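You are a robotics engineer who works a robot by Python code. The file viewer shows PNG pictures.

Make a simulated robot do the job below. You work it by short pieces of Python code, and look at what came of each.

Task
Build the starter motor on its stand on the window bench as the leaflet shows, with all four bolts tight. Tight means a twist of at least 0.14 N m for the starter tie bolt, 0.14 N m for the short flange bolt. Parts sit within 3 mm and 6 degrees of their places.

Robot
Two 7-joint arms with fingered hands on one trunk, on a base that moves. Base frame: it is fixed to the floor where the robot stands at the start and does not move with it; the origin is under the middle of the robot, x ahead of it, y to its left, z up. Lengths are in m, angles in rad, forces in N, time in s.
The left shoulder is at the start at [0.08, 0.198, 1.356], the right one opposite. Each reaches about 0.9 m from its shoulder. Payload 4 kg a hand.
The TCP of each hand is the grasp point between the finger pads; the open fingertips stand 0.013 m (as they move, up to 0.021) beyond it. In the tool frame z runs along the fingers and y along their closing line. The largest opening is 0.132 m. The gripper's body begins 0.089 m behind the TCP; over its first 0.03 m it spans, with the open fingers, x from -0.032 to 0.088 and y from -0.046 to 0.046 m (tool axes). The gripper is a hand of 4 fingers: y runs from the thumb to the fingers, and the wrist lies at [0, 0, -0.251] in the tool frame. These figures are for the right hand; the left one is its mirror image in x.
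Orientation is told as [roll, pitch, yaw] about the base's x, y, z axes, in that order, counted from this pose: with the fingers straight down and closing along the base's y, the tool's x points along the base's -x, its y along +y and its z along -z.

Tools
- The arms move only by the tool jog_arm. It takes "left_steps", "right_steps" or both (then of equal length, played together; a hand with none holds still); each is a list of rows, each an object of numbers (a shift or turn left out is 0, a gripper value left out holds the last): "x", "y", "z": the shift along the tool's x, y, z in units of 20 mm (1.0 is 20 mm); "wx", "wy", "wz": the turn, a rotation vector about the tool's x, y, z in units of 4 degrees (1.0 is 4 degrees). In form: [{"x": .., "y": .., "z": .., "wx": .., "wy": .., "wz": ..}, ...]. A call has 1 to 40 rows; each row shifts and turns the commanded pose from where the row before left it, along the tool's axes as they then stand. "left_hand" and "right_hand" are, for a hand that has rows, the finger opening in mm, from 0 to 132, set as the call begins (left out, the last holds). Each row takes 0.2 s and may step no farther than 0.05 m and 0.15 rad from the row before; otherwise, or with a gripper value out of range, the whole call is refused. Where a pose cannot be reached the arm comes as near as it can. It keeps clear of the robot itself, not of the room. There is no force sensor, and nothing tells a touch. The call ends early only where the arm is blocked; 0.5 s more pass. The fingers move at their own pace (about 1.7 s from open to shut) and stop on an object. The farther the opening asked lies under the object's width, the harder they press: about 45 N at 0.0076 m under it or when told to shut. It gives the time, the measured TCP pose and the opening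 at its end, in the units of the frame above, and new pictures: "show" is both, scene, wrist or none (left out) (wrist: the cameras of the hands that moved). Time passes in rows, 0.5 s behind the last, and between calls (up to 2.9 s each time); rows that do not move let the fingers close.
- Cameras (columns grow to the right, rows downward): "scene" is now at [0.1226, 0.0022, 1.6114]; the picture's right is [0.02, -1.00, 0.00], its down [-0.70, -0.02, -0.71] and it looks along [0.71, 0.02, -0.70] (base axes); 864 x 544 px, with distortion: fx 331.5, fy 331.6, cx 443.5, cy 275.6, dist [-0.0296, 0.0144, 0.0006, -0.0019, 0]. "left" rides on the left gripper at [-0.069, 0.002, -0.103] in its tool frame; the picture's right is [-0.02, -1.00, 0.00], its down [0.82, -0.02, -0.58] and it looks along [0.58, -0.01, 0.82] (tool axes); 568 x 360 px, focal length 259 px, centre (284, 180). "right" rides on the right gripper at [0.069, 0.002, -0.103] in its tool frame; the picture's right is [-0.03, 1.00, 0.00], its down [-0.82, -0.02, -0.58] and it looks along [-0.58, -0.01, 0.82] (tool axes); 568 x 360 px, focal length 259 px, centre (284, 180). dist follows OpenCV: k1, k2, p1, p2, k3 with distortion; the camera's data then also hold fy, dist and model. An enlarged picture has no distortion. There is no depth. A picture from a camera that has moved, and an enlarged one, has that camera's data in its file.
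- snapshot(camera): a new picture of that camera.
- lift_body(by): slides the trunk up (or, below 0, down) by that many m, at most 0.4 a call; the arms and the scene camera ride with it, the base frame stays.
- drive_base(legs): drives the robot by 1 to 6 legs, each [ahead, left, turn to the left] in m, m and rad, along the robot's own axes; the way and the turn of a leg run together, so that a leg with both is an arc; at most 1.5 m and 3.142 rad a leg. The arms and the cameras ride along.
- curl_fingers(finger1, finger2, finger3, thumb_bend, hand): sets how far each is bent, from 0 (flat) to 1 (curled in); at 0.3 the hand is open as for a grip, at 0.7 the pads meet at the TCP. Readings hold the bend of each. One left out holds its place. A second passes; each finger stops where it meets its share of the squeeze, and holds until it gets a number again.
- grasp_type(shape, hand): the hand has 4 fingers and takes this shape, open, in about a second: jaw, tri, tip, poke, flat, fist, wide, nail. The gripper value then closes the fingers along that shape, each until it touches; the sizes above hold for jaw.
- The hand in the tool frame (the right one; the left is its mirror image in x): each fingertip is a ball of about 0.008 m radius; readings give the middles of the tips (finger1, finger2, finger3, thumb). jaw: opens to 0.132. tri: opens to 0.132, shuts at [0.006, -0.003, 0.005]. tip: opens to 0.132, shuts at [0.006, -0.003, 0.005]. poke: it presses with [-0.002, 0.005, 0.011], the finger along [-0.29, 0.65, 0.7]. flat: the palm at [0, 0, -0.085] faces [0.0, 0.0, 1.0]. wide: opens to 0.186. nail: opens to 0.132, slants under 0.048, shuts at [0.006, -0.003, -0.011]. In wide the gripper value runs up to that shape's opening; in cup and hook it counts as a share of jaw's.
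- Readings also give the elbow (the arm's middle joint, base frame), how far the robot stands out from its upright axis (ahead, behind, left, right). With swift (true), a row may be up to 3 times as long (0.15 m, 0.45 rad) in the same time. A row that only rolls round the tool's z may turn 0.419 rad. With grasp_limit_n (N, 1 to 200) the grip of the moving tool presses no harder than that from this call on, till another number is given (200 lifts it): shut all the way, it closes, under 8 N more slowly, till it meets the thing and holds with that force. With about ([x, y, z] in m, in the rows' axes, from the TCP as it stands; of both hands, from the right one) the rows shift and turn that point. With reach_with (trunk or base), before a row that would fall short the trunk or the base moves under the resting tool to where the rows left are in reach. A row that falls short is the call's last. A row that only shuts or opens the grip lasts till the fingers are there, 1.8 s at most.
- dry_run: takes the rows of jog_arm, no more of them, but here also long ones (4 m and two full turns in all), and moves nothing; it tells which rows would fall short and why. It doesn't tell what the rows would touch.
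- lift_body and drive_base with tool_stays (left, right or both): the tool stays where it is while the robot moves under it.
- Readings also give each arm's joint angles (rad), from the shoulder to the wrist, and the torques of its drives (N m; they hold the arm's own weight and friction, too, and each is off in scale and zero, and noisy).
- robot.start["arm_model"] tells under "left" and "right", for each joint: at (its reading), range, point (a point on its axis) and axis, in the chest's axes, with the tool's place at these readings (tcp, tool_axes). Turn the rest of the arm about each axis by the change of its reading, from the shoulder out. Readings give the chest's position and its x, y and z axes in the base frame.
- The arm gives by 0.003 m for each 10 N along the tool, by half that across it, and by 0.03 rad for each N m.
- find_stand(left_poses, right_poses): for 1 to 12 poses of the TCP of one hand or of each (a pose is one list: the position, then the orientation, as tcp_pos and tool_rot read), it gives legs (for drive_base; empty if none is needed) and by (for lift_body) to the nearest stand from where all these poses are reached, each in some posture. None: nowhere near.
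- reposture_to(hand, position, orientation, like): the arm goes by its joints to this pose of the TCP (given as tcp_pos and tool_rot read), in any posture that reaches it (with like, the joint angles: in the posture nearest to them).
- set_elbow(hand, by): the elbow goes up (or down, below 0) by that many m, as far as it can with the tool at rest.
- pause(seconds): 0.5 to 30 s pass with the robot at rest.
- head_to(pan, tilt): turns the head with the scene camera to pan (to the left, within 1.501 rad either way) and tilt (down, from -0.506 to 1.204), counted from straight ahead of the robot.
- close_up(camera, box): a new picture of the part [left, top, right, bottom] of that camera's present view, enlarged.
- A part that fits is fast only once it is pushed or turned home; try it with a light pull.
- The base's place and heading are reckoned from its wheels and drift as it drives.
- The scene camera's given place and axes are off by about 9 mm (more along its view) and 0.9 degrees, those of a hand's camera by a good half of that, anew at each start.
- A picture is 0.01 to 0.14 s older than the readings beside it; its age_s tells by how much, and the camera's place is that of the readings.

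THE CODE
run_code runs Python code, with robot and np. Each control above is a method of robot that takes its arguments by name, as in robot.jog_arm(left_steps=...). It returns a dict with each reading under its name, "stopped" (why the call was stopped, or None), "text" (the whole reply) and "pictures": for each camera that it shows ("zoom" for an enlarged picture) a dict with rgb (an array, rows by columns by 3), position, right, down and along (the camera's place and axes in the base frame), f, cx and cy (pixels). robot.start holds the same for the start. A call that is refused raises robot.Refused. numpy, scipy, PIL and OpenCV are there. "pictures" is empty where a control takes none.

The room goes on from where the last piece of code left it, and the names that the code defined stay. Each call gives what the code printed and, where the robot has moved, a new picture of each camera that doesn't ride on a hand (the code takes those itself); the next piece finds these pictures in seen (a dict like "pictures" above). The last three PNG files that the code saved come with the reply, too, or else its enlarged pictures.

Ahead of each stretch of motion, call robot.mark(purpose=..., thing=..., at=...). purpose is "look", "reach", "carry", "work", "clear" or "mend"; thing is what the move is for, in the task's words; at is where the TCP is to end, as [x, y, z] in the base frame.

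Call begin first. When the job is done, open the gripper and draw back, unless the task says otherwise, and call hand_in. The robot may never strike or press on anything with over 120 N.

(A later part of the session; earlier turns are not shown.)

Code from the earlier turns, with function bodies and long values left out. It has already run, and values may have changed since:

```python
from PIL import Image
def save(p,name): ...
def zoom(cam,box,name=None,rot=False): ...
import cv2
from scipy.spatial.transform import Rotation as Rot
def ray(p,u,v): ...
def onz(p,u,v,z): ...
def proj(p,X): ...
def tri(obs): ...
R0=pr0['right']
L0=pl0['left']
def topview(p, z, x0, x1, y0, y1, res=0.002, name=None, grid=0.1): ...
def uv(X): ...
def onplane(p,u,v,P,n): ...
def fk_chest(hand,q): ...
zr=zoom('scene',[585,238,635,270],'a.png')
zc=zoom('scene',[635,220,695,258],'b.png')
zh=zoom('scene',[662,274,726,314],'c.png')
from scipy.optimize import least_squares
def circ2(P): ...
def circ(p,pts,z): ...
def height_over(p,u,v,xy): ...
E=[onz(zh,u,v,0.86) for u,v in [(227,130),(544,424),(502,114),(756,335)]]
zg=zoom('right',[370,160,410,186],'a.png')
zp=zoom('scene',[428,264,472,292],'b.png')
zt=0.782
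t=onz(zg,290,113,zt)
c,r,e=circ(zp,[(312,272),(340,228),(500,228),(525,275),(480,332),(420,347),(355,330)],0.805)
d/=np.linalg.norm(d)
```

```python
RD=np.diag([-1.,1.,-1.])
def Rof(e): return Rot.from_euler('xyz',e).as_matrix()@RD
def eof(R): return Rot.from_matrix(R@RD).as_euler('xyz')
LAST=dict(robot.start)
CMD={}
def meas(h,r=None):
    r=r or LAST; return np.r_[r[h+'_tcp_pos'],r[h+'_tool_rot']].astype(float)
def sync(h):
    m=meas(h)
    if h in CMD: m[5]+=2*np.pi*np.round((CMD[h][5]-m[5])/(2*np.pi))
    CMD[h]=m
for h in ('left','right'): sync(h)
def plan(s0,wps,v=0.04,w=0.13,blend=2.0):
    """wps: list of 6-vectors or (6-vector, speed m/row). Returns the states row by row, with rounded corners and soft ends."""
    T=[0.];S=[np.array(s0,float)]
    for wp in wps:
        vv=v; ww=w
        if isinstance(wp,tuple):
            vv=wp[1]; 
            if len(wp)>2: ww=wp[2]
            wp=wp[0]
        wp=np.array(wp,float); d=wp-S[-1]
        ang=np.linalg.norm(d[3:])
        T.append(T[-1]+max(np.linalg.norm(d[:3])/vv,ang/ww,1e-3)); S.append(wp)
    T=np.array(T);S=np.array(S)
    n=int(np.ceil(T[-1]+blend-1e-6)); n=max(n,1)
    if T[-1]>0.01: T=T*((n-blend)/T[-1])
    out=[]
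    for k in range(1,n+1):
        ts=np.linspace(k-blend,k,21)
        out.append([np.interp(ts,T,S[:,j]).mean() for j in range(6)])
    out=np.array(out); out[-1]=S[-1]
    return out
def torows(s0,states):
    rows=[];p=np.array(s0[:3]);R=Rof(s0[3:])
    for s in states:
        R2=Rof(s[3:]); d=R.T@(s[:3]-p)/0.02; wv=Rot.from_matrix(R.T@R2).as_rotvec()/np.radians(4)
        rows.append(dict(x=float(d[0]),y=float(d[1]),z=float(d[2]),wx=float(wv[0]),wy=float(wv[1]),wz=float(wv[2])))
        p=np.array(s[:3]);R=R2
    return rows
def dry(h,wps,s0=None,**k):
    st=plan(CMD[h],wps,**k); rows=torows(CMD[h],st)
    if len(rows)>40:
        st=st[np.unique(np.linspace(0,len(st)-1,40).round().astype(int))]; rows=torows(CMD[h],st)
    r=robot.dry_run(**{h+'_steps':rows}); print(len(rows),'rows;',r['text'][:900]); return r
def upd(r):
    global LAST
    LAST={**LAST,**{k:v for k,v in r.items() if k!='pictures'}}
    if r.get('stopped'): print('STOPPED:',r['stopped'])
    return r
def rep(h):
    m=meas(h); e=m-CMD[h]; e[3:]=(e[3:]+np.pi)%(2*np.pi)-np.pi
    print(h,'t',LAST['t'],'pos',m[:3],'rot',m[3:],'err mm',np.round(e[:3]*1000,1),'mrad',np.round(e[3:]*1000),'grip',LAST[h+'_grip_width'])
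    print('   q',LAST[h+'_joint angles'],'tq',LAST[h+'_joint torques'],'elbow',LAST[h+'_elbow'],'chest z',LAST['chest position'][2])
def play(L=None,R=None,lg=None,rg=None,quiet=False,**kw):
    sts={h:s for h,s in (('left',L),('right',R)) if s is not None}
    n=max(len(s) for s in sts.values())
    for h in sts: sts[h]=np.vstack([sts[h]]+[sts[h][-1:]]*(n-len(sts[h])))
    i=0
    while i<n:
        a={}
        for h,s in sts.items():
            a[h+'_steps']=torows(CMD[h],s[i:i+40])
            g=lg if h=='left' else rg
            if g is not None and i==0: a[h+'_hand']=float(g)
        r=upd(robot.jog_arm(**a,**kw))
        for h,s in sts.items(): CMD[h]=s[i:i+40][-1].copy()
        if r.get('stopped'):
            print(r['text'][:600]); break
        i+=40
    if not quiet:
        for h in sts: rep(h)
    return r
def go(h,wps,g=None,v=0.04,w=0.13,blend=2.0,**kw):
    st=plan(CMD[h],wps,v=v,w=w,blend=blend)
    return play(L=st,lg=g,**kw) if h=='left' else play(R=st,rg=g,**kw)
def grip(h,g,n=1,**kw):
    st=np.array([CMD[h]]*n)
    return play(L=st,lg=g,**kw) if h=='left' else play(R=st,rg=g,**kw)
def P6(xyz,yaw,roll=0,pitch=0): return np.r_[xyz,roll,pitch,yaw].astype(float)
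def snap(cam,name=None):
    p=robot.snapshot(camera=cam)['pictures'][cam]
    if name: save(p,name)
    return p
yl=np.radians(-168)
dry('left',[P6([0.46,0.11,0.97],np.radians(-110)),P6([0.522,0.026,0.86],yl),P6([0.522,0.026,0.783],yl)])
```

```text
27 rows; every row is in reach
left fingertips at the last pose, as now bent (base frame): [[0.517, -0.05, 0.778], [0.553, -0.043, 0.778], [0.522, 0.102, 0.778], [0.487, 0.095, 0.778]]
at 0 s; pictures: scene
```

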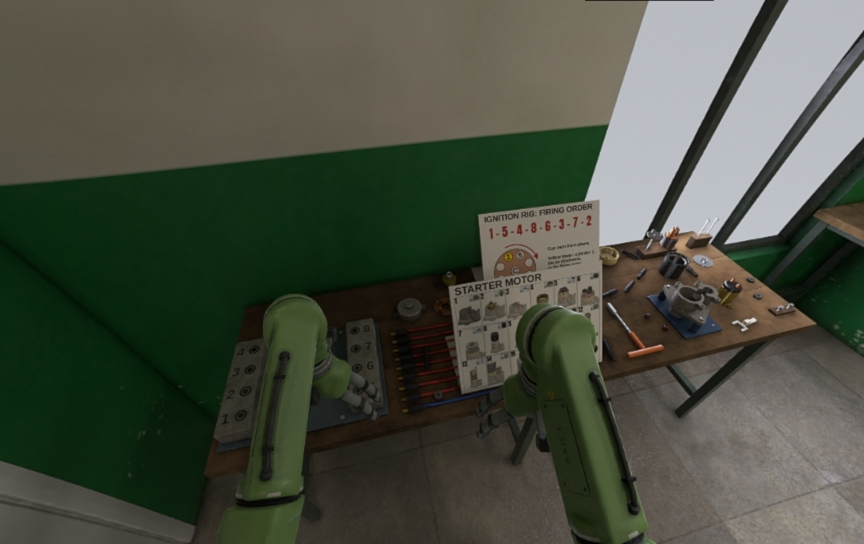

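```python
robot.mark(purpose='reach',thing='planet gear',at=[0.522,0.026,0.783])
r=upd(robot.grasp_type(shape='tip',hand='left')); print(r['left_fingertips'],r['left_bend'],r['left_grip_width'])
r=go('left',[P6([0.46,0.11,0.97],np.radians(-120)),P6([0.517,0.03,0.90],np.radians(-160)),P6([0.522,0.026,0.86],yl)],g=40,w=0.145)
print(r['left_fingertips'],r['left_bend'],r['left_grip_width'])
L1=snap('left','l.png'); R1=snap('right','r.png')
zoom('scene',[300,290,520,430],'a.png');
```

```text
[[-0.018, 0.0739, 0.0057], [0.0184, 0.0739, 0.0047], [0.0173, -0.0745, 0.005], [-0.0183, -0.0739, 0.0051]] [0.3, 0.3, 0.3, 0.3] 0.132
left t 6.1 pos [0.5224 0.0245 0.8602] rot [-0.008  0.    -2.933] err mm [ 0.4 -1.5  0.2] mrad [-8.  0. -1.] grip 0.04
   q [-0.375, 0.141, 0.628, 0.974, 0.754, -2.173, -0.229] tq [0.39, 12.32, 13.24, 6.46, 0.05, 0.08, 0.03] elbow [0.2345, 0.1349, 1.0979] chest z 1.3558
[[-0.0178, 0.0269, 0.0045], [0.0182, 0.0268, 0.0056], [0.0178, -0.0268, 0.0055], [-0.018, -0.0292, 0.0055]] [0.58, 0.58, 0.58, 0.58] 0.04
at 6 s; pictures: scene, l.png, r.png, a.png
```

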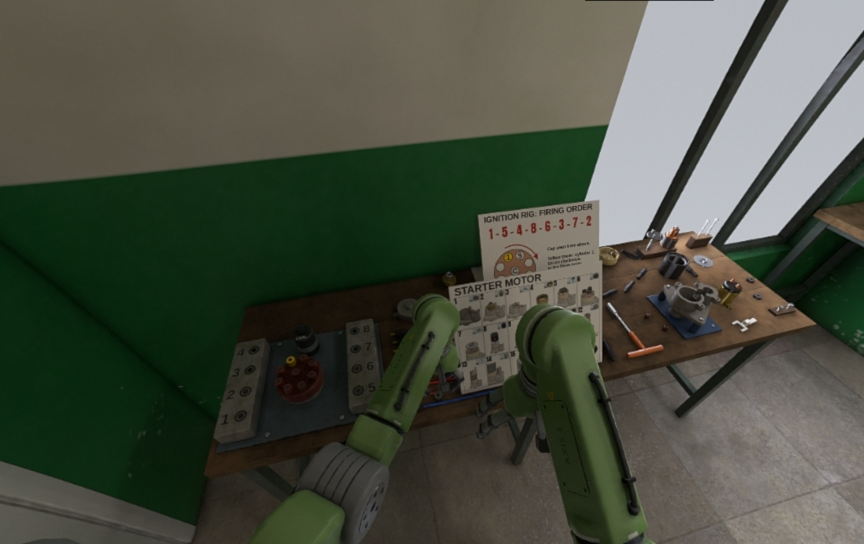

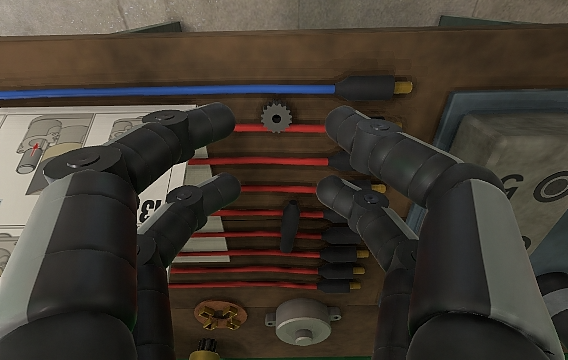

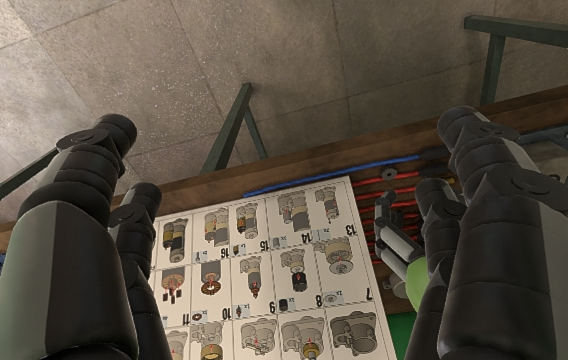

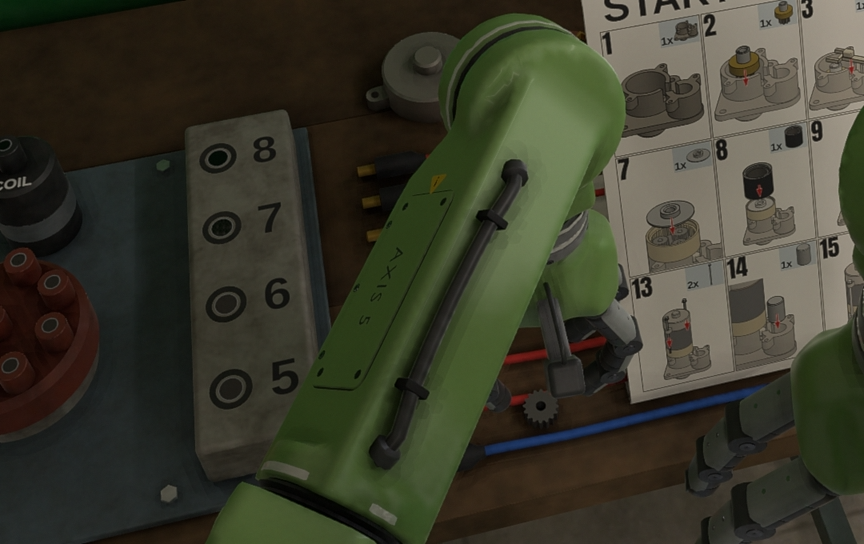

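```python
def toolcam(p,h,r=None):
    m=meas(h,r); R=Rof(m[3:]); q=dict(p)
    q['position']=R.T@(np.asarray(p['position'])-m[:3])
    for k in ('right','down','along'): q[k]=R.T@np.asarray(p[k])
    return q
Lt=toolcam(L1,'left'); print({k:Lt[k] for k in ('position','right','down','along')})
def planeview(p,P0,ea,eb,ra,rb,res,name=None,grid=0.01):
    A=np.arange(ra[0],ra[1],res); B=np.arange(rb[0],rb[1],res)
    BB,AA=np.meshgrid(B,A,indexing='ij')
    P=np.asarray(P0)+AA[...,None]*np.asarray(ea)+BB[...,None]*np.asarray(eb)
    uvv=proj(p,P.reshape(-1,3)).reshape(len(B),len(A),2).astype(np.float32)
    im=np.ascontiguousarray(cv2.remap(np.asarray(p['rgb']).astype(np.uint8),uvv[...,0],uvv[...,1],cv2.INTER_CUBIC))
    if grid:
        for a in np.arange(np.ceil(ra[0]/grid)*grid,ra[1],grid):
            c=int(round((a-ra[0])/res)); cv2.putText(im,'%d'%round(a*1000),(c-10,12),0,0.35,(0,255,255),1)
            for b in np.arange(np.ceil(rb[0]/grid)*grid,rb[1],grid):
                cv2.circle(im,(c,int(round((b-rb[0])/res))),1,(0,255,255),-1)
        for b in np.arange(np.ceil(rb[0]/grid)*grid,rb[1],grid):
            cv2.putText(im,'%d'%round(b*1000),(2,int(round((b-rb[0])/res))+4),0,0.35,(0,255,255),1)
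    if name: Image.fromarray(im).save(name)
    return im
zf=zoom('left',[0,20,568,360]); zft=toolcam(zf,'left')
im=planeview(zft,[0.018,0,0],[0,-1,0],[0,0,1],(-0.1,0.1),(-0.08,0.03),0.0002,None)
im=(255*(im/255.)**0.6).astype(np.uint8); Image.fromarray(im).save('a.png')
im=planeview(zft,[-0.018,0,0],[0,-1,0],[0,0,1],(-0.1,0.1),(-0.08,0.03),0.0002,None)
im=(255*(im/255.)**0.6).astype(np.uint8); Image.fromarray(im).save('b.png')
zg1=zoom('left',[230,85,325,145],'c.png')
```

```text
{'position': array([-0.0693,  0.0049, -0.1026]), 'right': array([-0.0254, -0.9997, -0.    ]), 'down': array([ 0.8164, -0.0208, -0.5771]), 'along': array([ 0.577 , -0.0146,  0.8166])}
at 6 s; pictures: a.png, b.png, c.png
```

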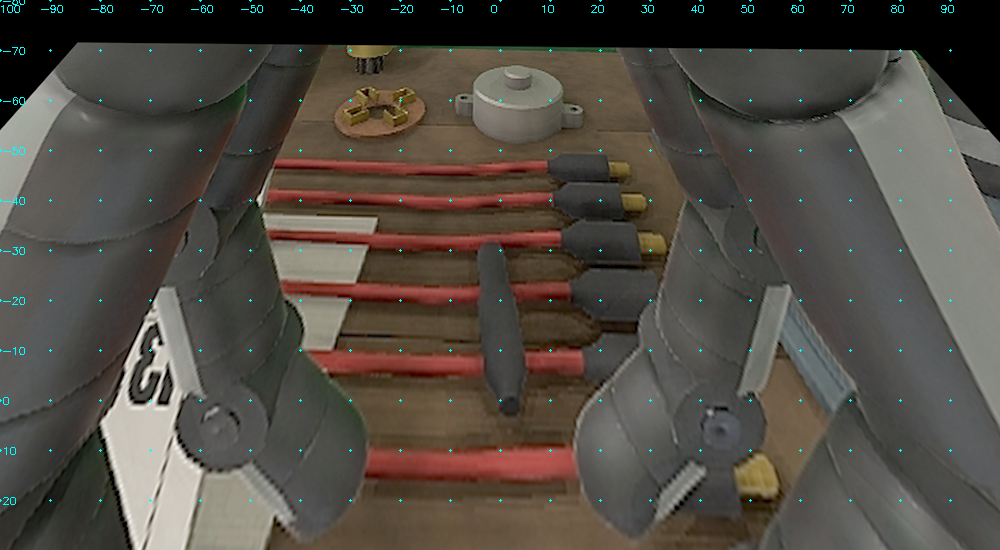

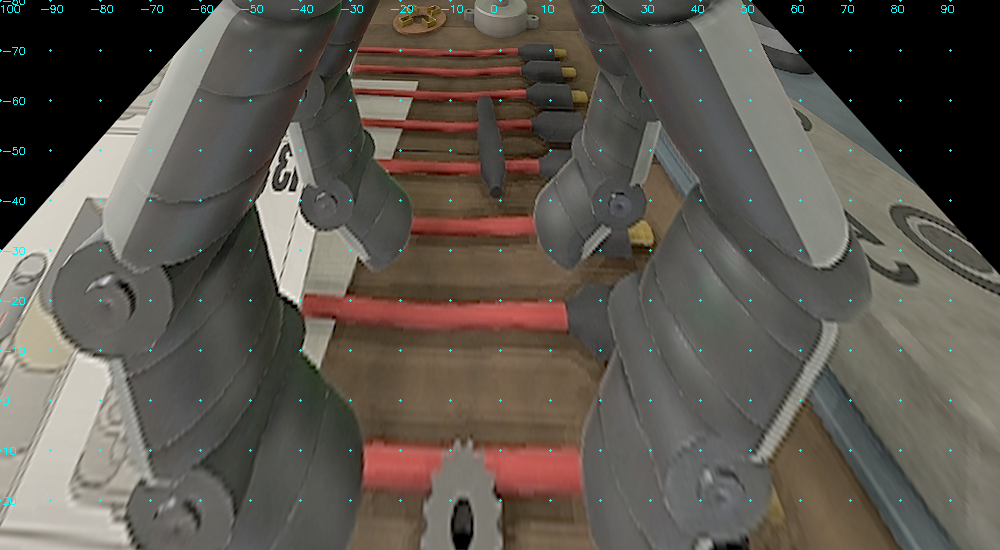

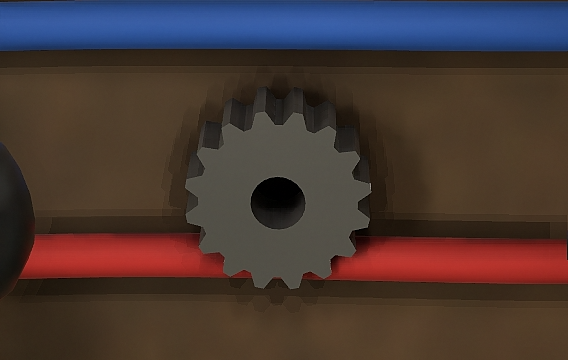

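```python
def fk(h,r=None):
    r=r or LAST; T=fk_chest(h,r[h+'_joint angles']); C=np.array(r['chest axes']).T
    return C@T[:3,3]+np.array(r['chest position']), C@T[:3,:3]
for h,r_,p in (('left',robot.start,L0),('left',LAST,L1),('right',robot.start,R0),('right',LAST,R1)):
    pf,Rf=fk(h,r_); m=meas(h,r_); t=toolcam(p,h,r_)
    print(h,'fk',pf,eof(Rf),'read',m,'\n   cam',t['position'],t['right'],t['along'],r_['robot x, y, heading'],r_['chest position'])
r=robot.snapshot(camera='left'); print(r.keys()); print(r['pictures']['left']['position'],L1['position'],zf['position'])
def bright(p,name,gm=0.55,rot=False,marks=None):
    im=(255*(np.asarray(p['rgb'])/255.)**gm).astype(np.uint8)
    if marks is not None:
        im=np.ascontiguousarray(im)
        for u,v in marks: cv2.circle(im,(int(round(u*16)),int(round(v*16))),24,(255,0,0),1,cv2.LINE_AA,4)
    Image.fromarray(im).save(name)
f1=zoom('left',[130,90,250,166]); bright(f1,'a.png')
f2=zoom('left',[150,165,250,228]); bright(f2,'b.png')
f3=zoom('left',[305,165,405,228]); bright(f3,'c.png')
```

```text
left fk [0.4056 0.2163 0.9804] [ 0.0019 -0.0014 -0.0009] read [ 0.4058  0.2156  0.9807  0.     -0.002   0.001 ] 
   cam [-0.0682 -0.0011 -0.1015] [-0.0227 -0.9997  0.0012] [ 0.5805 -0.0121  0.814 ] [-0.0045, -0.0027, 0.001] [0.0023, 0.0009, 1.3547]
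left fk [0.5208 0.0253 0.8591] [-0.0076  0.0001 -2.9339] read [ 0.5224  0.0245  0.8602 -0.008   0.     -2.933 ] 
   cam [-0.0693  0.0049 -0.1026] [-0.0254 -0.9997 -0.    ] [ 0.577  -0.0146  0.8166] [-0.0045, -0.0027, 0.001] [0.0026, -0.001, 1.3558]
right fk [ 0.3648 -0.1325  1.0108] [ 0.001  -0.0005  0.0008] read [ 0.3649 -0.133   1.0102  0.      0.002   0.    ] 
   cam [ 0.0706  0.002  -0.1036] [-0.0253  0.9997 -0.0007] [-0.5771 -0.014   0.8165] [-0.0045, -0.0027, 0.001] [0.0023, 0.0009, 1.3547]
right fk [ 0.3643 -0.1346  1.01  ] [0.0004 0.0014 0.0003] read [ 0.365  -0.1333  1.0103  0.      0.002   0.    ] 
   cam [ 0.0705  0.0019 -0.1036] [-0.0253  0.9997 -0.0011] [-0.5764 -0.0137  0.817 ] [-0.0045, -0.0027, 0.001] [0.0026, -0.001, 1.3558]
dict_keys(['stopped', 'text', 'taken', 'pictures'])
[0.4558 0.0046 0.9628] [0.4558 0.0046 0.9628] [0.4558 0.0046 0.9628]
at 6 s; pictures: a.png, b.png, c.png
```

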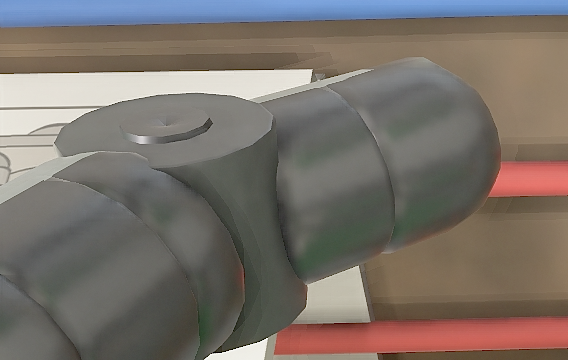

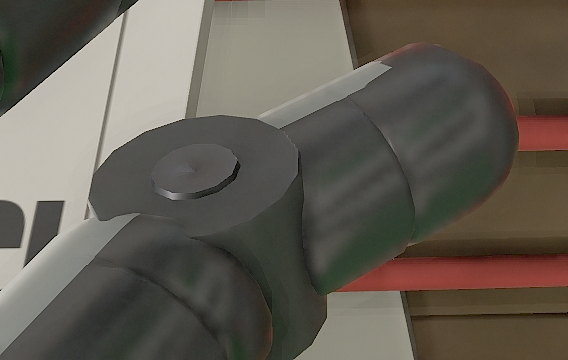

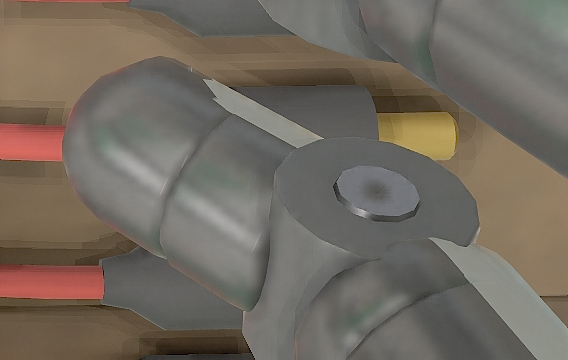

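```python
f4=zoom('left',[310,90,430,166]); bright(f4,'a.png')
g1=zoom('right',[50,100,170,176]); bright(g1,'b.png')
g4=zoom('right',[415,95,535,171]); bright(g4,'c.png')
```

```text
at 6 s; pictures: a.png, b.png, c.png
```

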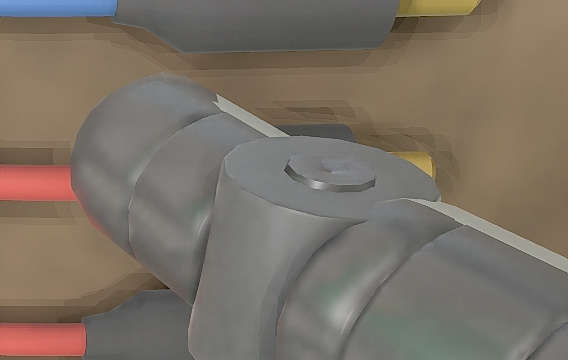

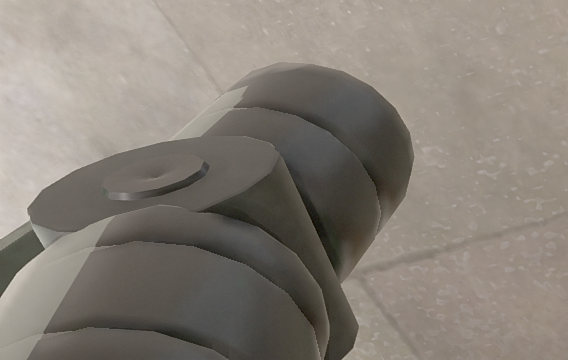

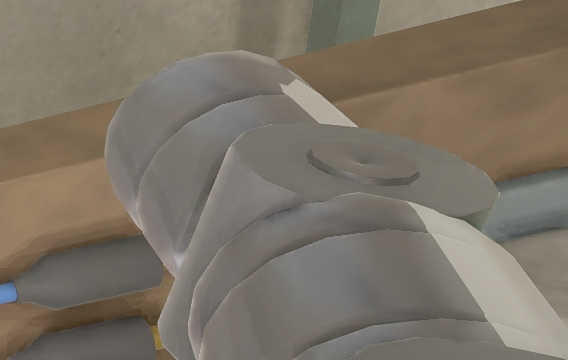

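```python
g2=zoom('right',[90,172,190,235]); bright(g2,'a.png')
g3=zoom('right',[395,168,495,231]); bright(g3,'b.png')
print(LAST['right_fingertips'],LAST['left_fingertips'])
```

```text
[[0.0184, 0.074, 0.0045], [-0.0182, 0.0739, 0.0049], [-0.0183, -0.0741, 0.0059], [0.0185, -0.0741, 0.0053]] [[-0.0178, 0.0269, 0.0045], [0.0182, 0.0268, 0.0056], [0.0178, -0.0268, 0.0055], [-0.018, -0.0292, 0.0055]]
at 6 s; pictures: a.png, b.png
```

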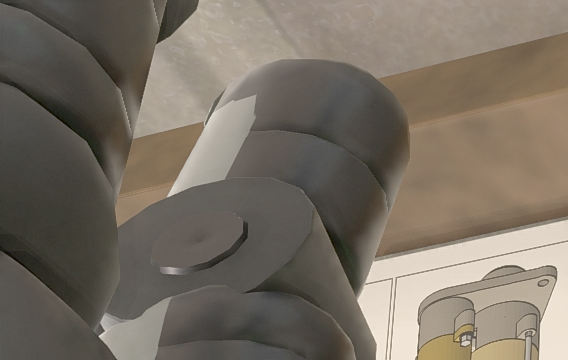

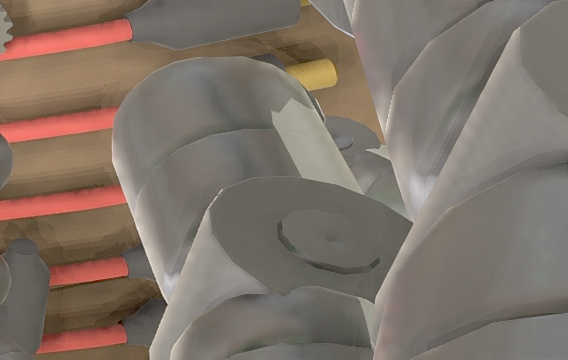

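```python
def ortho(r,d,a):
    M=np.array([r,d,a],float).T; u,_,vt=np.linalg.svd(M); return u@vt
NOM={'left':(np.array([-0.069,0.002,-0.103]),ortho([-0.024,-0.9997,0.0005],[0.8155,-0.0200,-0.5785],[0.5785,-0.0135,0.8155])),
     'right':(np.array([0.069,0.002,-0.103]),ortho([-0.0253,0.9997,-0.0008],[-0.8165,-0.021,-0.577],[-0.577,-0.014,0.8165]))}
DM={'left':np.zeros(6),'right':np.zeros(6),'scene':np.zeros(6)}
def mount(h,dm=None):
    dm=DM[h] if dm is None else dm
    return NOM[h][0]+dm[:3], Rot.from_rotvec(dm[3:]).as_matrix()@NOM[h][1]
def withpose(p,pos,Rc):
    q={k:v for k,v in p.items()}; q['position']=pos; q['right'],q['down'],q['along']=Rc[:,0],Rc[:,1],Rc[:,2]; return q
SIL={'left':[(f1,[-0.018,0.0268,0.0053],[(430,60),(470,88),(492,122),(500,155),(490,192),(460,220)]),
             (f2,[0.018,0.0268,0.0053],[(450,46),(485,68),(508,100),(518,135),(512,165),(490,198)]),
             (f3,[0.018,-0.0268,0.0053],[(130,62),(95,80),(72,110),(62,145),(70,180),(95,212)]),
             (f4,[-0.018,-0.0292,0.0053],[(150,76),(112,92),(84,122),(71,160),(76,195),(95,224)])],
     'right':[(g1,[0.018,-0.074,0.005],[(280,63),(330,67),(375,90),(402,122),(413,158),(406,190)]),
              (g4,[0.018,0.074,0.005],[(235,50),(185,57),(140,80),(113,115),(105,155),(112,185)]),
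              (g2,[-0.018,-0.074,0.005],[(255,68),(295,59),(345,63),(385,86),(406,118),(409,155)]),
              (g3,[-0.018,0.074,0.005],[(255,58),(205,57),(160,70),(125,97),(112,135),(114,165)])]}
HUB={'left':[(f1,-0.018,1,(166,123)),(f2,0.018,1,(193,170)),(f3,0.018,-1,(377,191))],
     'right':[(g4,0.018,1,(362,160)),(g3,-0.018,1,(333,240)),(g2,-0.018,-1,(199,239))]}
def finger_res(h,dm,rad,hub):
    pos,Rc=mount(h,dm); res=[]
    for p,c,pts in SIL[h]:
        q=withpose(p,pos,Rc)
        for u,v in pts:
            o,d=ray(q,u,v); w=np.array(c)-o; res.append((np.linalg.norm(w-d*(w@d))-rad)/0.0005)
    sg=-1 if h=='left' else 1
    for p,x,s,(u,v) in HUB[h]:
        q=withpose(p,pos,Rc); o,d=ray(q,u,v); w=np.array([x+sg*hub[0],s*hub[1],hub[2]])-o
        res+=list((w-d*(w@d))/0.00015)
    return np.array(res)
for h in ('left','right'):
    fun=lambda x: np.r_[finger_res(h,x[:6],x[6],x[7:10]),x[:3]/0.004,x[3:6]/0.008,(x[6]-0.008)/0.001,(x[7]-0.0095)/0.002]
    s=least_squares(fun,np.r_[np.zeros(6),0.008,0.0095,0.045 if h=='left' else 0.08,-0.01],x_scale=0.001)
    print(h,s.x*1000,'cost',s.cost,np.sqrt(np.diag(np.linalg.inv(s.jac.T@s.jac)))*1000)
    print(np.round(s.fun[:33],1))
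    DM[h]=s.x[:6]
```

```text
left [  7.3439  -3.4282   1.2448  -2.2489 -13.525    2.5334   7.8648   8.619   41.3118 -11.6182] cost 20.137722148820043 [0.76   0.7509 1.1354 5.1709 6.6495 3.5376 0.1495 0.6001 0.2857 1.038 ]
[ 0.6 -0.4 -0.6 -0.3 -0.4 -0.9  0.4 -0.7 -1.1 -0.6 -0.5 -0.2 -0.5 -1.  -1.3 -0.9 -0.9 -0.6  0.4  1.2  1.9  2.4  2.2  1.6  0.   1.4 -0.7  0.1 -0.2 -0.  -0.2
  1.3  0.7]
right [ -4.3883  -0.8533   4.3863   8.2701   1.4352  -1.0016   8.3074   9.1888  68.7966 -17.6938] cost 6.3198792199278 [0.5903 0.7821 0.7986 4.1512 5.3625 3.1725 0.315  0.4818 0.4422 0.854 ]
[ 0.4  0.2 -0.2 -0.5 -0.6 -1.1  0.6  0.6  0.9  0.6 -0.  -0.4 -0.3 -0.8 -0.4  0.1  0.4  0.4 -0.3 -0.9 -0.4  0.6  0.6  0.7 -0.  -0.1  0.1  0.3 -0.4  0.6 -0.2
 -0.5 -0.7]
at 6 s; pictures: none, as the robot has not moved
```

```python
def tag(p,h,r=None):
    p=dict(p); p['cam']=h; p['stated']={k:np.array(p[k]) for k in ('position','right','down','along')}
    r=r or LAST; p['t']=r['t']
    if h!='scene': p['tcp']=meas(h,r); p['cmd']=CMD[h].copy(); p['q']=list(r[h+'_joint angles'])
    return fix(p)
def fix(p,dm=None,dp=None):
    h=p['cam']; dm=DM[h] if dm is None else dm
    if h=='scene':
        st=p['stated']; Rc=ortho(st['right'],st['down'],st['along'])
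        return withpose(p,st['position']+Rc@dm[:3],Rc@Rot.from_rotvec(dm[3:]).as_matrix())
    m=p['tcp']; R=Rof(m[3:]); t=m[:3]
    if dp is not None: t=t+dp[:3]; R=Rot.from_rotvec(dp[3:]).as_matrix()@R
    pos,Rc=mount(h,dm)
    return withpose(p,t+R@pos,R@Rc)
def intool(p):
    pos,Rc=mount(p['cam']); return withpose(p,pos,Rc)
def shot(cam,box=None,name=None,gm=0.7):
    if box is None: p=robot.snapshot(camera=cam)['pictures'][cam]
    else: p=robot.close_up(camera=cam,box=[int(round(b)) for b in box])['pictures']['zoom']
    p=tag(p,cam)
    if name: bright(p,name,gm)
    return p
zg1t=tag(zg1,'left'); zgt=tag(zg,'right',robot.start)
za_g=shot('scene',[420,382,460,408],'a.png')
print(tri([(zg1t,278,203),(zgt,273,201)]))
for z in (0.776,0.78,0.784):
    print(z,onz(zg1t,278,203,z),onz(zgt,273,201,z),circ(zg1t,[(263,112),(297,113),(330,127),(357,153),(370,186),(369,220),(354,253),(329,277),(295,289),(259,288),(226,273),(200,247),(186,214),(187,180),(201,149),(228,125)],z))
```

```text
(array([0.5357, 0.0262, 0.7658]), [0.0021, 0.0021])
0.776 [0.5336 0.0244 0.776 ] [0.5268 0.0224 0.776 ] (array([0.5336, 0.0244]), np.float64(0.011697234083894172), np.float64(5.330723348490341e-05))
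0.78 [0.532  0.0241 0.78  ] [0.5241 0.0206 0.78  ] (array([0.5321, 0.0242]), np.float64(0.011445631086412719), np.float64(5.216061543520487e-05))
0.784 [0.5305 0.0239 0.784 ] [0.5213 0.0187 0.784 ] (array([0.5306, 0.0239]), np.float64(0.011194028088941786), np.float64(5.1013997385507864e-05))
at 6 s; pictures: a.png
```

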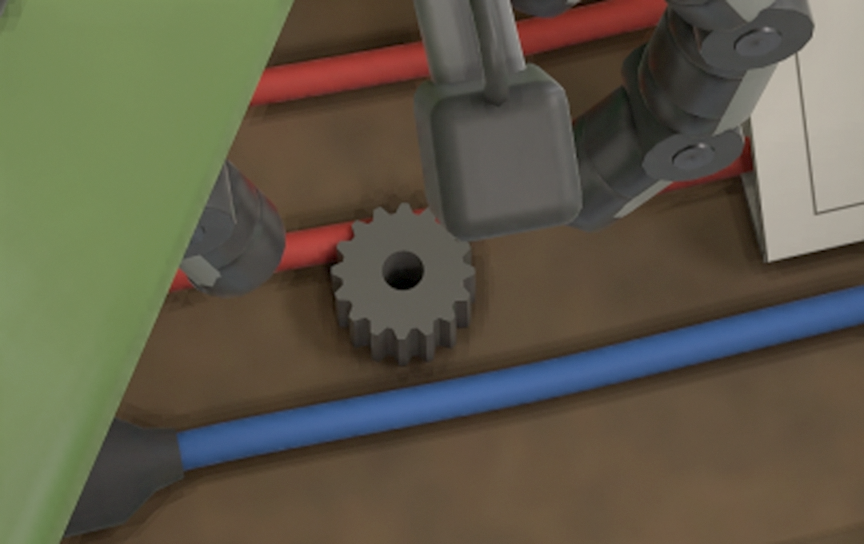

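```python
L1t=tag(L1,'left'); Lt=intool(L1t)
for nm,(u,v) in dict(mid=(84,159),dist=(165,116)).items(): print(nm,onplane(Lt,u,v,np.array([-0.018-0.0086,0,0]),np.array([1.,0,0])))
zc1=shot('left',[150,80,270,156]); 
c=onz(f1:=tag(f1,'left'),312,70,0.758); print('corner',c,uv(c))
m=meas('left'); m[:3]=[0.518,0.021,0.772]
for x in (-0.027,0.027):
    print(uv(m[:3]+Rof(m[3:])@np.array([x,0.066,-0.038])))
```

```text
mid [-0.0266  0.0503 -0.043 ]
dist [-0.0266  0.0411 -0.0115]
corner [ 0.5436 -0.0394  0.758 ] [ 0.5147 -0.1791  0.758 ]
[ 0.4751 -0.179   0.8095]
[ 0.5291 -0.1819  0.8095]
at 6 s; pictures: 049_zoom.png
```

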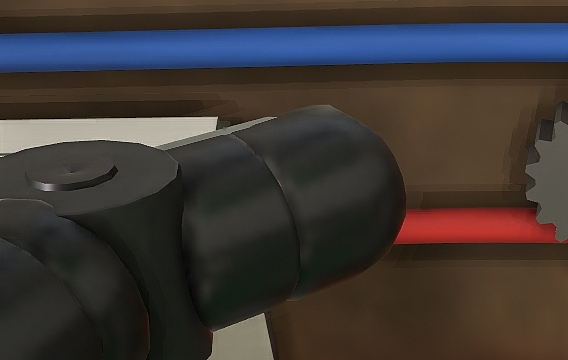

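```python
robot.mark(purpose='reach',thing='planet gear',at=[0.518,0.021,0.772])
r=go('left',[P6([0.518,0.0215,0.80],yl)],g=36,v=0.025)
print(r['left_fingertips'])
L2=shot('left',None,'l.png')
u,v=proj(L2,[0.5355,0.0248,0.767]); print(u,v)
zg2=shot('left',[u-60,v-38,u+60,v+38],'a.png')
```

```text
left t 7.9 pos [0.5156 0.0215 0.7983] rot [-0.005  0.    -2.93 ] err mm [-2.4  0.  -1.7] mrad [-5.  0.  2.] grip 0.0362
   q [-0.386, 0.194, 0.476, 0.916, 0.623, -1.934, -0.347] tq [0.13, 12.1, 12.61, 6.26, 0.07, 0.02, 0.06] elbow [0.2331, 0.1342, 1.0839] chest z 1.3558
[[-0.0177, 0.0248, 0.0053], [0.018, 0.0251, 0.0051], [0.0181, -0.0246, 0.0052], [-0.0181, -0.0257, 0.0047]]
277.40449398682597 166.36762649066281
at 8 s; pictures: scene, l.png, a.png
```

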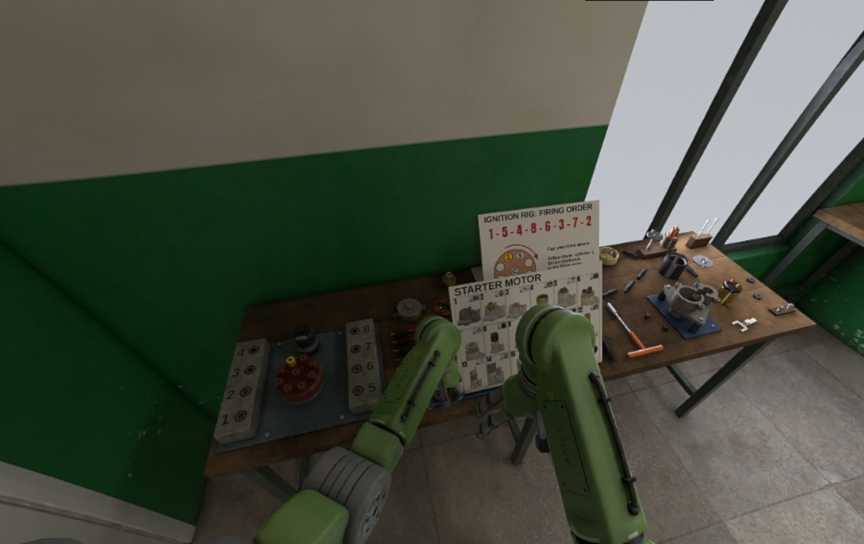

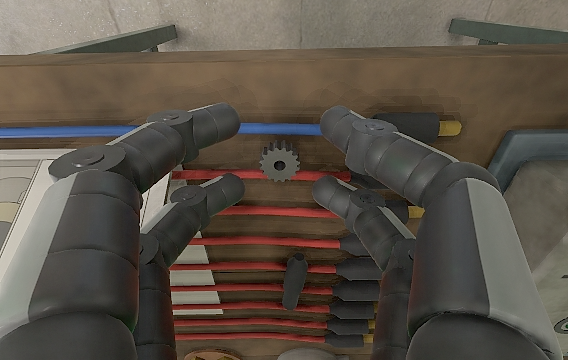

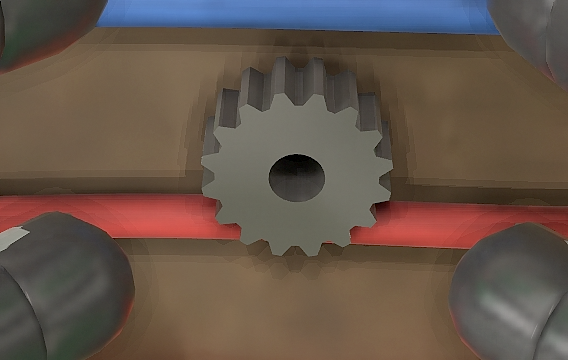

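```python
G1=[(263,112),(297,113),(330,127),(357,153),(370,186),(369,220),(354,253),(329,277),(295,289),(259,288),(226,273),(200,247),(186,214),(187,180),(201,149),(228,125)]
G2=[(280,93),(317,94),(351,108),(378,132),(391,163),(390,195),(374,224),(346,245),(312,256),(276,255),(243,243),(218,219),(203,191),(202,160),(218,129),(245,106)]
print(tri([(zg1t,278,203),(zg2,297,178)]))
for z in (0.765,0.768,0.771,0.774):
    print(z,circ(zg1t,G1,z),circ(zg2,G2,z))
pf,Rf=fk('left'); print(pf,eof(Rf),meas('left'),LAST['chest position'])
T=fk_chest('left',LAST['left_joint angles']); print('chest frame',T[:3,3],fk_chest('left',zg1t['q'])[:3,3])
st=zg2['stated']; R=Rof(meas('left')[3:]); print(R.T@(st['position']-meas('left')[:3]), st['position']-zg1t['stated']['position'])
t=onz(zg2,280,93,0.768); print('thick',height_over(zg2,281,57,t)-t)
```

```text
(array([0.5403, 0.0264, 0.758 ]), [0.0008, 0.0008])
0.765 (array([0.5379, 0.0252]), np.float64(0.012389142326942916), np.float64(5.646043312158126e-05)) (array([0.5359, 0.0263]), np.float64(0.012336155893531089), np.float64(7.924757859667649e-05))
0.768 (array([0.5367, 0.025 ]), np.float64(0.012200440078840545), np.float64(5.560046958430935e-05)) (array([0.5341, 0.0259]), np.float64(0.012062143010256324), np.float64(7.748731732157982e-05))
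0.771 (array([0.5356, 0.0248]), np.float64(0.012011737830748444), np.float64(5.4740506047041396e-05)) (array([0.5323, 0.0256]), np.float64(0.01178813012699915), np.float64(7.572705604649781e-05))
0.774 (array([0.5344, 0.0246]), np.float64(0.011823035582622496), np.float64(5.3880542509764616e-05)) (array([0.5305, 0.0252]), np.float64(0.011514117243736719), np.float64(7.396679477143098e-05))
[0.5169 0.0208 0.7987] [-0.005   0.001  -2.9312] [ 0.5156  0.0215  0.7983 -0.005   0.     -2.93  ] [0.0027, -0.001, 1.3558]
chest frame [ 0.5151  0.0216 -0.5562] [ 0.519   0.0261 -0.4959]
[-0.0684  0.0045 -0.1043] [-0.006  -0.0024 -0.0602]
thick [ 0.     -0.0001 -0.0098]
at 8 s; pictures: none, as the robot has not moved
```

```python
def est(h,r=None):
    r=r or LAST; pf,Rf=fk(h,r); m=meas(h,r); e=eof(Rf); d=(m[3:]-e+np.pi)%(2*np.pi)-np.pi
    return np.r_[0.75*pf+0.25*m[:3],e+0.5*d]
def tag(p,h,r=None):
    p=dict(p); p['cam']=h; p['stated']={k:np.array(p[k]) for k in ('position','right','down','along')}
    r=r or LAST; p['t']=r['t']
    if h!='scene': p['tcp']=est(h,r); p['read']=meas(h,r); p['cmd']=CMD[h].copy(); p['q']=list(r[h+'_joint angles'])
    return fix(p)
def rep(h):
    m=est(h); e=m-CMD[h]; e[3:]=(e[3:]+np.pi)%(2*np.pi)-np.pi
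    print(h,'t',LAST['t'],'pos',m[:3],'rot',m[3:],'err mm',np.round(e[:3]*1000,1),'mrad',np.round(e[3:]*1000),'grip',LAST[h+'_grip_width'])
    print('   q',LAST[h+'_joint angles'],'tq',LAST[h+'_joint torques'],'elbow',LAST[h+'_elbow'],'chest z',LAST['chest position'][2])
go('left',[P6([0.520,0.0222,0.7725],yl)],v=0.014)
L3=shot('left',None)
u,v=proj(intool(L3),[0.018,0,0.004]); zg3=shot('left',[u-75,v-47,u+75,v+48],'a.png')
r=grip('left',0,grasp_limit_n=15); print(r['left_fingertips'],r['left_bend'])
zg4=shot('left',[u-75,v-47,u+75,v+48],'b.png'); shot('left',None,'l.png');
```

```text
left t 9.2 pos [0.5181 0.0227 0.7743] rot [-0.0054  0.0008 -2.9309] err mm [-1.9  0.5  1.8] mrad [-5.  1.  1.] grip 0.0359
   q [-0.382, 0.243, 0.401, 0.862, 0.569, -1.824, -0.405] tq [0.49, 10.06, 10.29, 5.11, 0.16, 0.02, 0.0] elbow [0.2405, 0.1356, 1.0797] chest z 1.3566
left t 10.5 pos [0.5188 0.0226 0.7745] rot [-0.0039  0.0034 -2.9324] err mm [-1.2  0.4  2. ] mrad [-4.  3. -0.] grip 0.0141
   q [-0.382, 0.241, 0.403, 0.864, 0.567, -1.822, -0.405] tq [0.49, 11.1, 9.96, 4.49, 0.16, -0.06, 0.13] elbow [0.2405, 0.1356, 1.0797] chest z 1.3565
[[-0.0178, 0.0134, 0.0051], [0.0177, 0.0189, 0.0051], [0.0182, -0.017, 0.0047], [-0.0179, -0.0106, 0.0044]] [0.66, 0.64, 0.64, 0.67]
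at 10 s; pictures: scene, a.png, b.png, l.png
```

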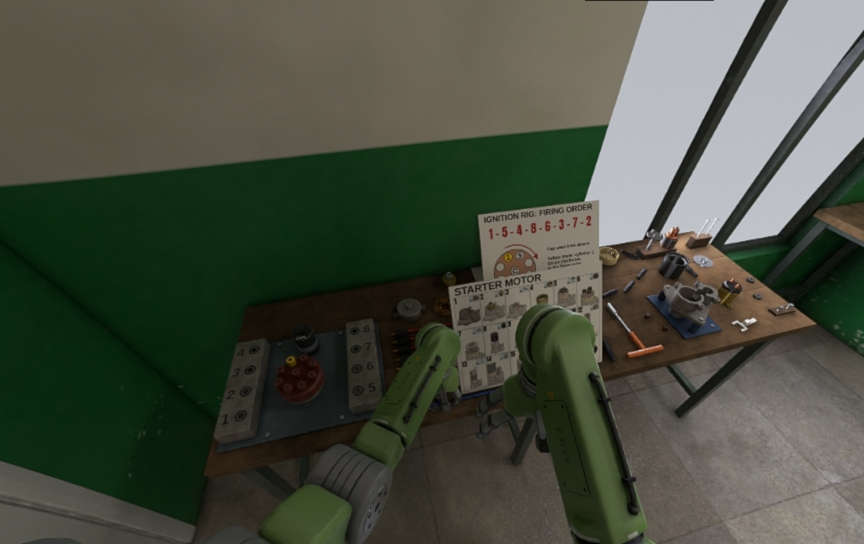

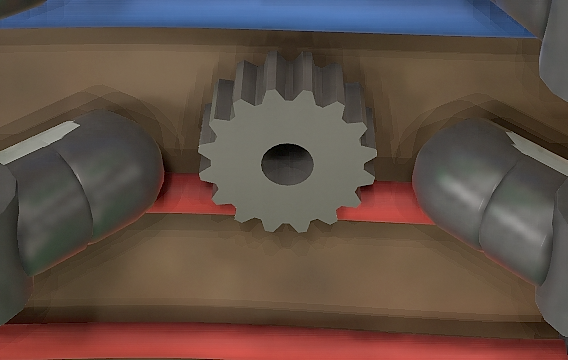

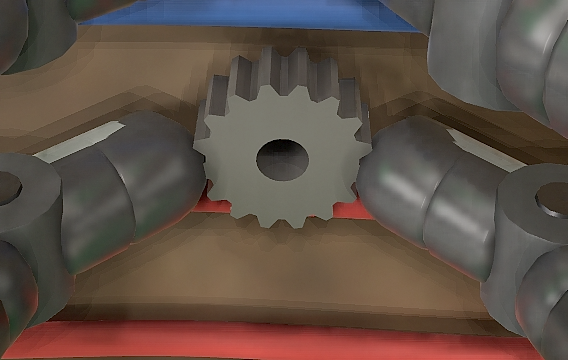

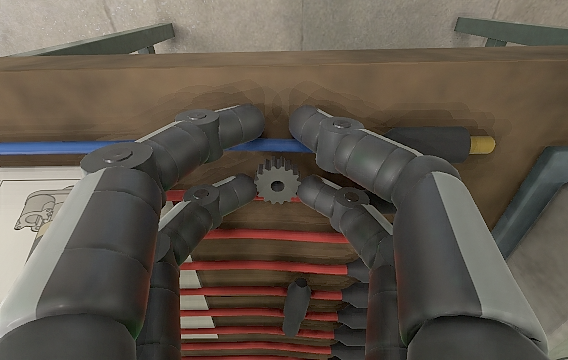

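```python
robot.mark(purpose='carry',thing='planet gear',at=[0.40,0.22,1.02])
r=go('left',[(P6([0.520,0.0222,0.79],yl),0.008),P6([0.515,0.03,0.86],yl)],v=0.025)
print(r['left_fingertips'],r['left_bend'])
zg5=shot('left',[u-75,v-47,u+75,v+48],'b.png'); shot('left',None,'l.png');
```

```text
left t 12.6 pos [0.513  0.0296 0.8614] rot [-0.0046  0.0009 -2.9311] err mm [-2.  -0.4  1.4] mrad [-5.  1.  1.] grip 0.0001
   q [-0.374, 0.089, 0.677, 0.986, 0.761, -2.183, -0.222] tq [0.43, 12.32, 12.83, 6.39, 0.18, -0.06, 0.05] elbow [0.2271, 0.14, 1.0924] chest z 1.357
[[-0.0178, 0.0063, 0.0066], [0.0177, 0.0068, 0.0051], [0.0179, -0.0038, 0.0048], [-0.0178, -0.0055, 0.0063]] [0.7, 0.7, 0.71, 0.7]
at 13 s; pictures: scene, b.png, l.png
```

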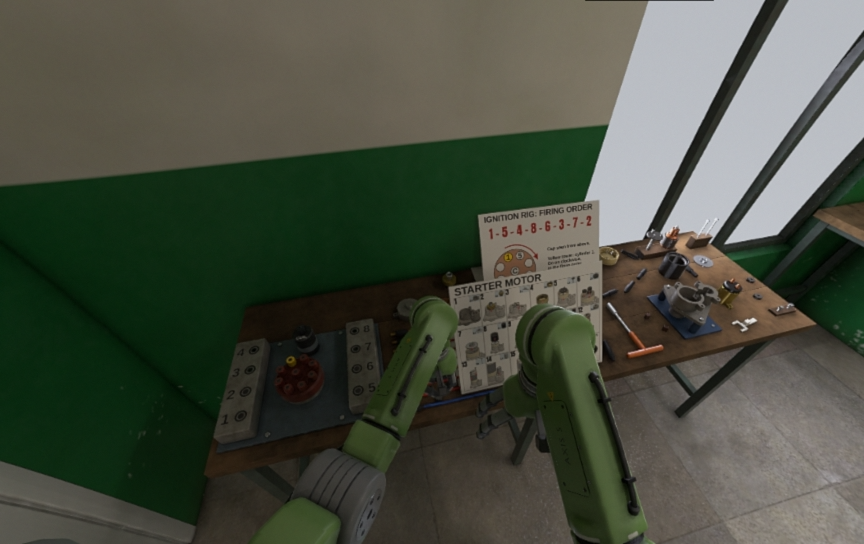

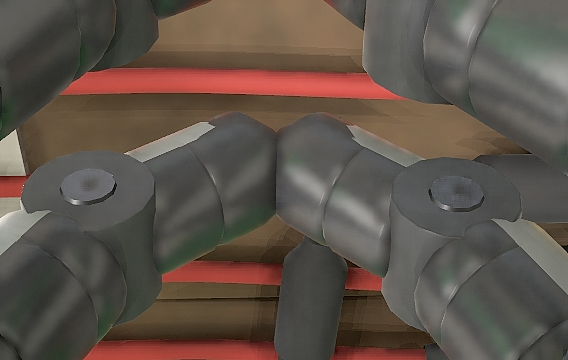

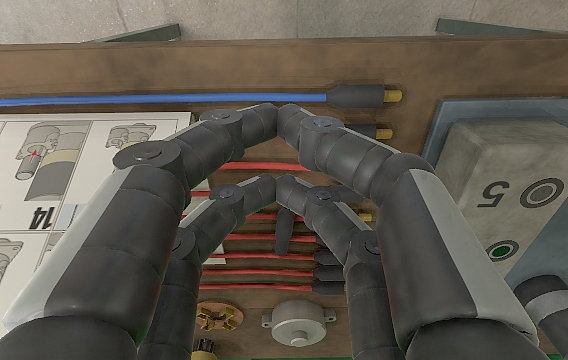

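```python
shot('right',[340,140,440,203],'a.png'); shot('scene',[400,365,480,415],'b.png'); shot('left',[220,80,340,156],'c.png');
```

```text
at 13 s; pictures: a.png, b.png, c.png
```

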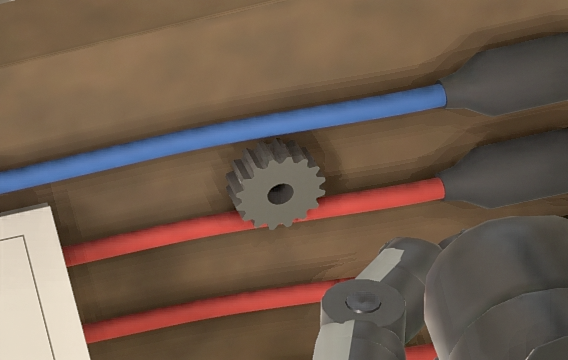

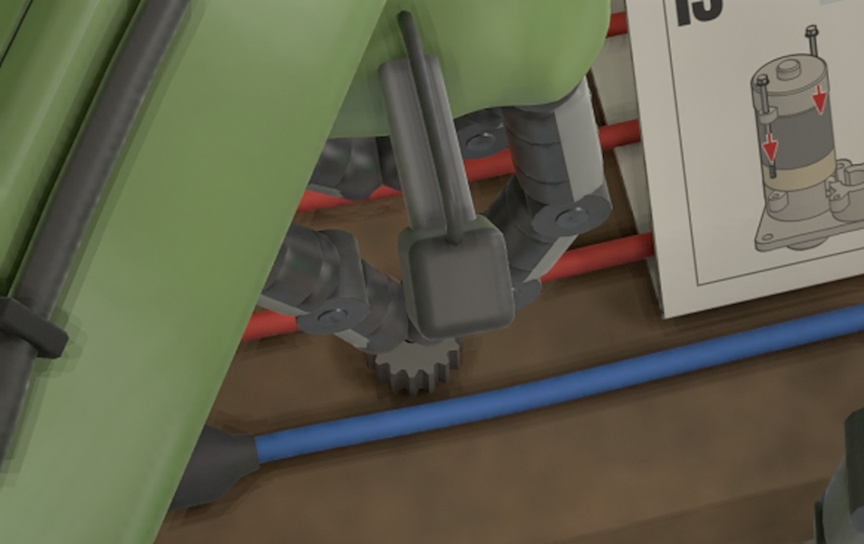

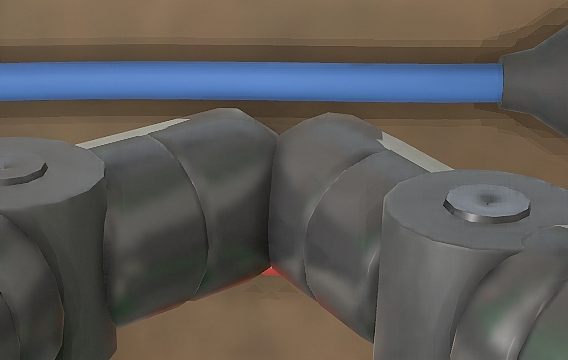

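```python
G3=[(271,90),(306,91),(340,102),(365,123),(377,151),(376,180),(361,206),(336,224),(303,232),(270,232),(239,221),(214,202),(200,177),(199,148),(214,121),(239,101)]
G4=[(266,85),(302,86),(334,98),(359,119),(371,147),(370,176),(355,202),(330,220),(298,228),(264,227),(233,216),(209,198),(195,172),(194,143),(209,116),(234,96)]
def size_fit(p,pts,rad,z0,dz=0.01):
    a=circ(p,pts,z0);b=circ(p,pts,z0+dz); z=z0+dz*(rad-a[1])/(b[1]-a[1]); c,r_,e=circ(p,pts,z); return np.r_[c,z],e
for p,G in ((zg3,G3),(zg4,G4)):
    print('tool',size_fit(intool(p),G,0.01217,0.0),'world',size_fit(p,G,0.01217,0.76))
for z in (-0.002,0,0.002,0.004,0.006): print(z,circ(intool(zg4),G4,z))
q=intool(zg4); print(proj(q,np.array([[0.0177,0.0189,0.0051],[0.0182,-0.017,0.0047]])))
bright(zg4,'a.png',0.6,marks=proj(q,np.array([[0.0177,0.0189,0.0051],[0.0182,-0.017,0.0047]])))
```

```text
tool (array([ 0.017 , -0.0004,  0.0055]), np.float64(9.635545166324255e-05)) world (array([0.5346, 0.0267, 0.7689]), np.float64(9.462137398929205e-05))
tool (array([0.0167, 0.0004, 0.0061]), np.float64(8.290860906178469e-05)) world (array([0.5352, 0.0257, 0.7686]), np.float64(8.150265852980667e-05))
-0.002 (array([0.0108, 0.0002]), np.float64(0.011252364040658202), np.float64(7.66571775897946e-05))
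0 (array([0.0123, 0.0003]), np.float64(0.011477963632921426), np.float64(7.819408378531281e-05))
0.002 (array([0.0137, 0.0003]), np.float64(0.011703563225184654), np.float64(7.973098998083259e-05))
0.004 (array([0.0152, 0.0003]), np.float64(0.011929162817447879), np.float64(8.126789617635195e-05))
0.006 (array([0.0166, 0.0004]), np.float64(0.012154762409711107), np.float64(8.280480237186706e-05))
[[145.9558 168.249 ]
 [410.6397 177.939 ]]
at 13 s; pictures: a.png
```

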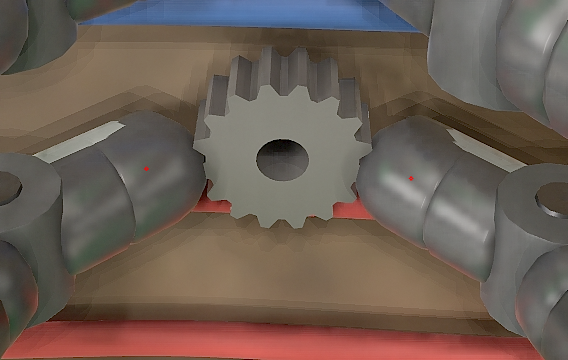

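```python
def at(X,pt,yaw,pitch=0,roll=0):
    """pose that puts tool-frame point pt on world point X"""
    e=np.array([roll,pitch,yaw]); return np.r_[np.asarray(X,float)-Rof(e)@np.asarray(pt,float),e]
def off(h):
    e=est(h)-CMD[h]; e[3:]=(e[3:]+np.pi)%(2*np.pi)-np.pi; return e
def tool2w(h,pt):
    m=est(h); return m[:3]+Rof(m[3:])@np.asarray(pt,float)
def zat(cam,X,half,name=None,gm=0.7,tool=False):
    """enlarged picture round a world (or tool) point; half = half width in px"""
    base=shot(cam); u,v=proj(intool(base) if tool else base,X)
    H,W=base['rgb'].shape[:2]; hh=half*H/W
    u=min(max(u,half),W-half); v=min(max(v,hh),H-hh)
    return shot(cam,[u-half,v-hh,u+half,v+hh],name,gm)
pn=shot('right',[340,140,440,203]); print('moved',onz(pn,280,194,0.769)-onz(fix({**zgt,'tcp':pn['tcp']}),273,201,0.769))
FARL=np.array([0.018,0,0.005]); NEARL=np.array([-0.018,0,0.005])
pt=np.radians(-10); o=off('left')*[1,1,1,0,0,0]
Gx=np.array([0.5352,0.0257,0.7588+0.008])
robot.mark(purpose='mend',thing='planet gear',at=list(at(Gx,FARL,yl,pt)[:3]))
w=[at(Gx+[0,0,0.05],FARL,yl,pt)-o,(at(Gx+[0,0,0.012],FARL,yl,pt)-o,0.012)]
r=go('left',w,g=36,v=0.012,w=0.06); print(r['left_fingertips'])
z6=zat('left',FARL,75,'a.png',tool=True)
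```

```text
moved [-0.0011 -0.0001  0.    ]
left t 15.5 pos [0.5184 0.0229 0.7852] rot [-0.0047 -0.1772 -2.9327] err mm [-2.2  0.2 -0.2] mrad [-5. -3. -1.] grip 0.0358
   q [-0.333, 0.412, 0.363, 0.667, 0.721, -1.946, -0.401] tq [0.06, 14.3, 12.35, 6.04, 0.17, 0.01, 0.01] elbow [0.2795, 0.1281, 1.1098] chest z 1.357
[[-0.0187, 0.0261, 0.0047], [0.0181, 0.0263, 0.0042], [0.0174, -0.0256, 0.0054], [-0.0179, -0.0266, 0.0052]]
at 15 s; pictures: scene, a.png
```

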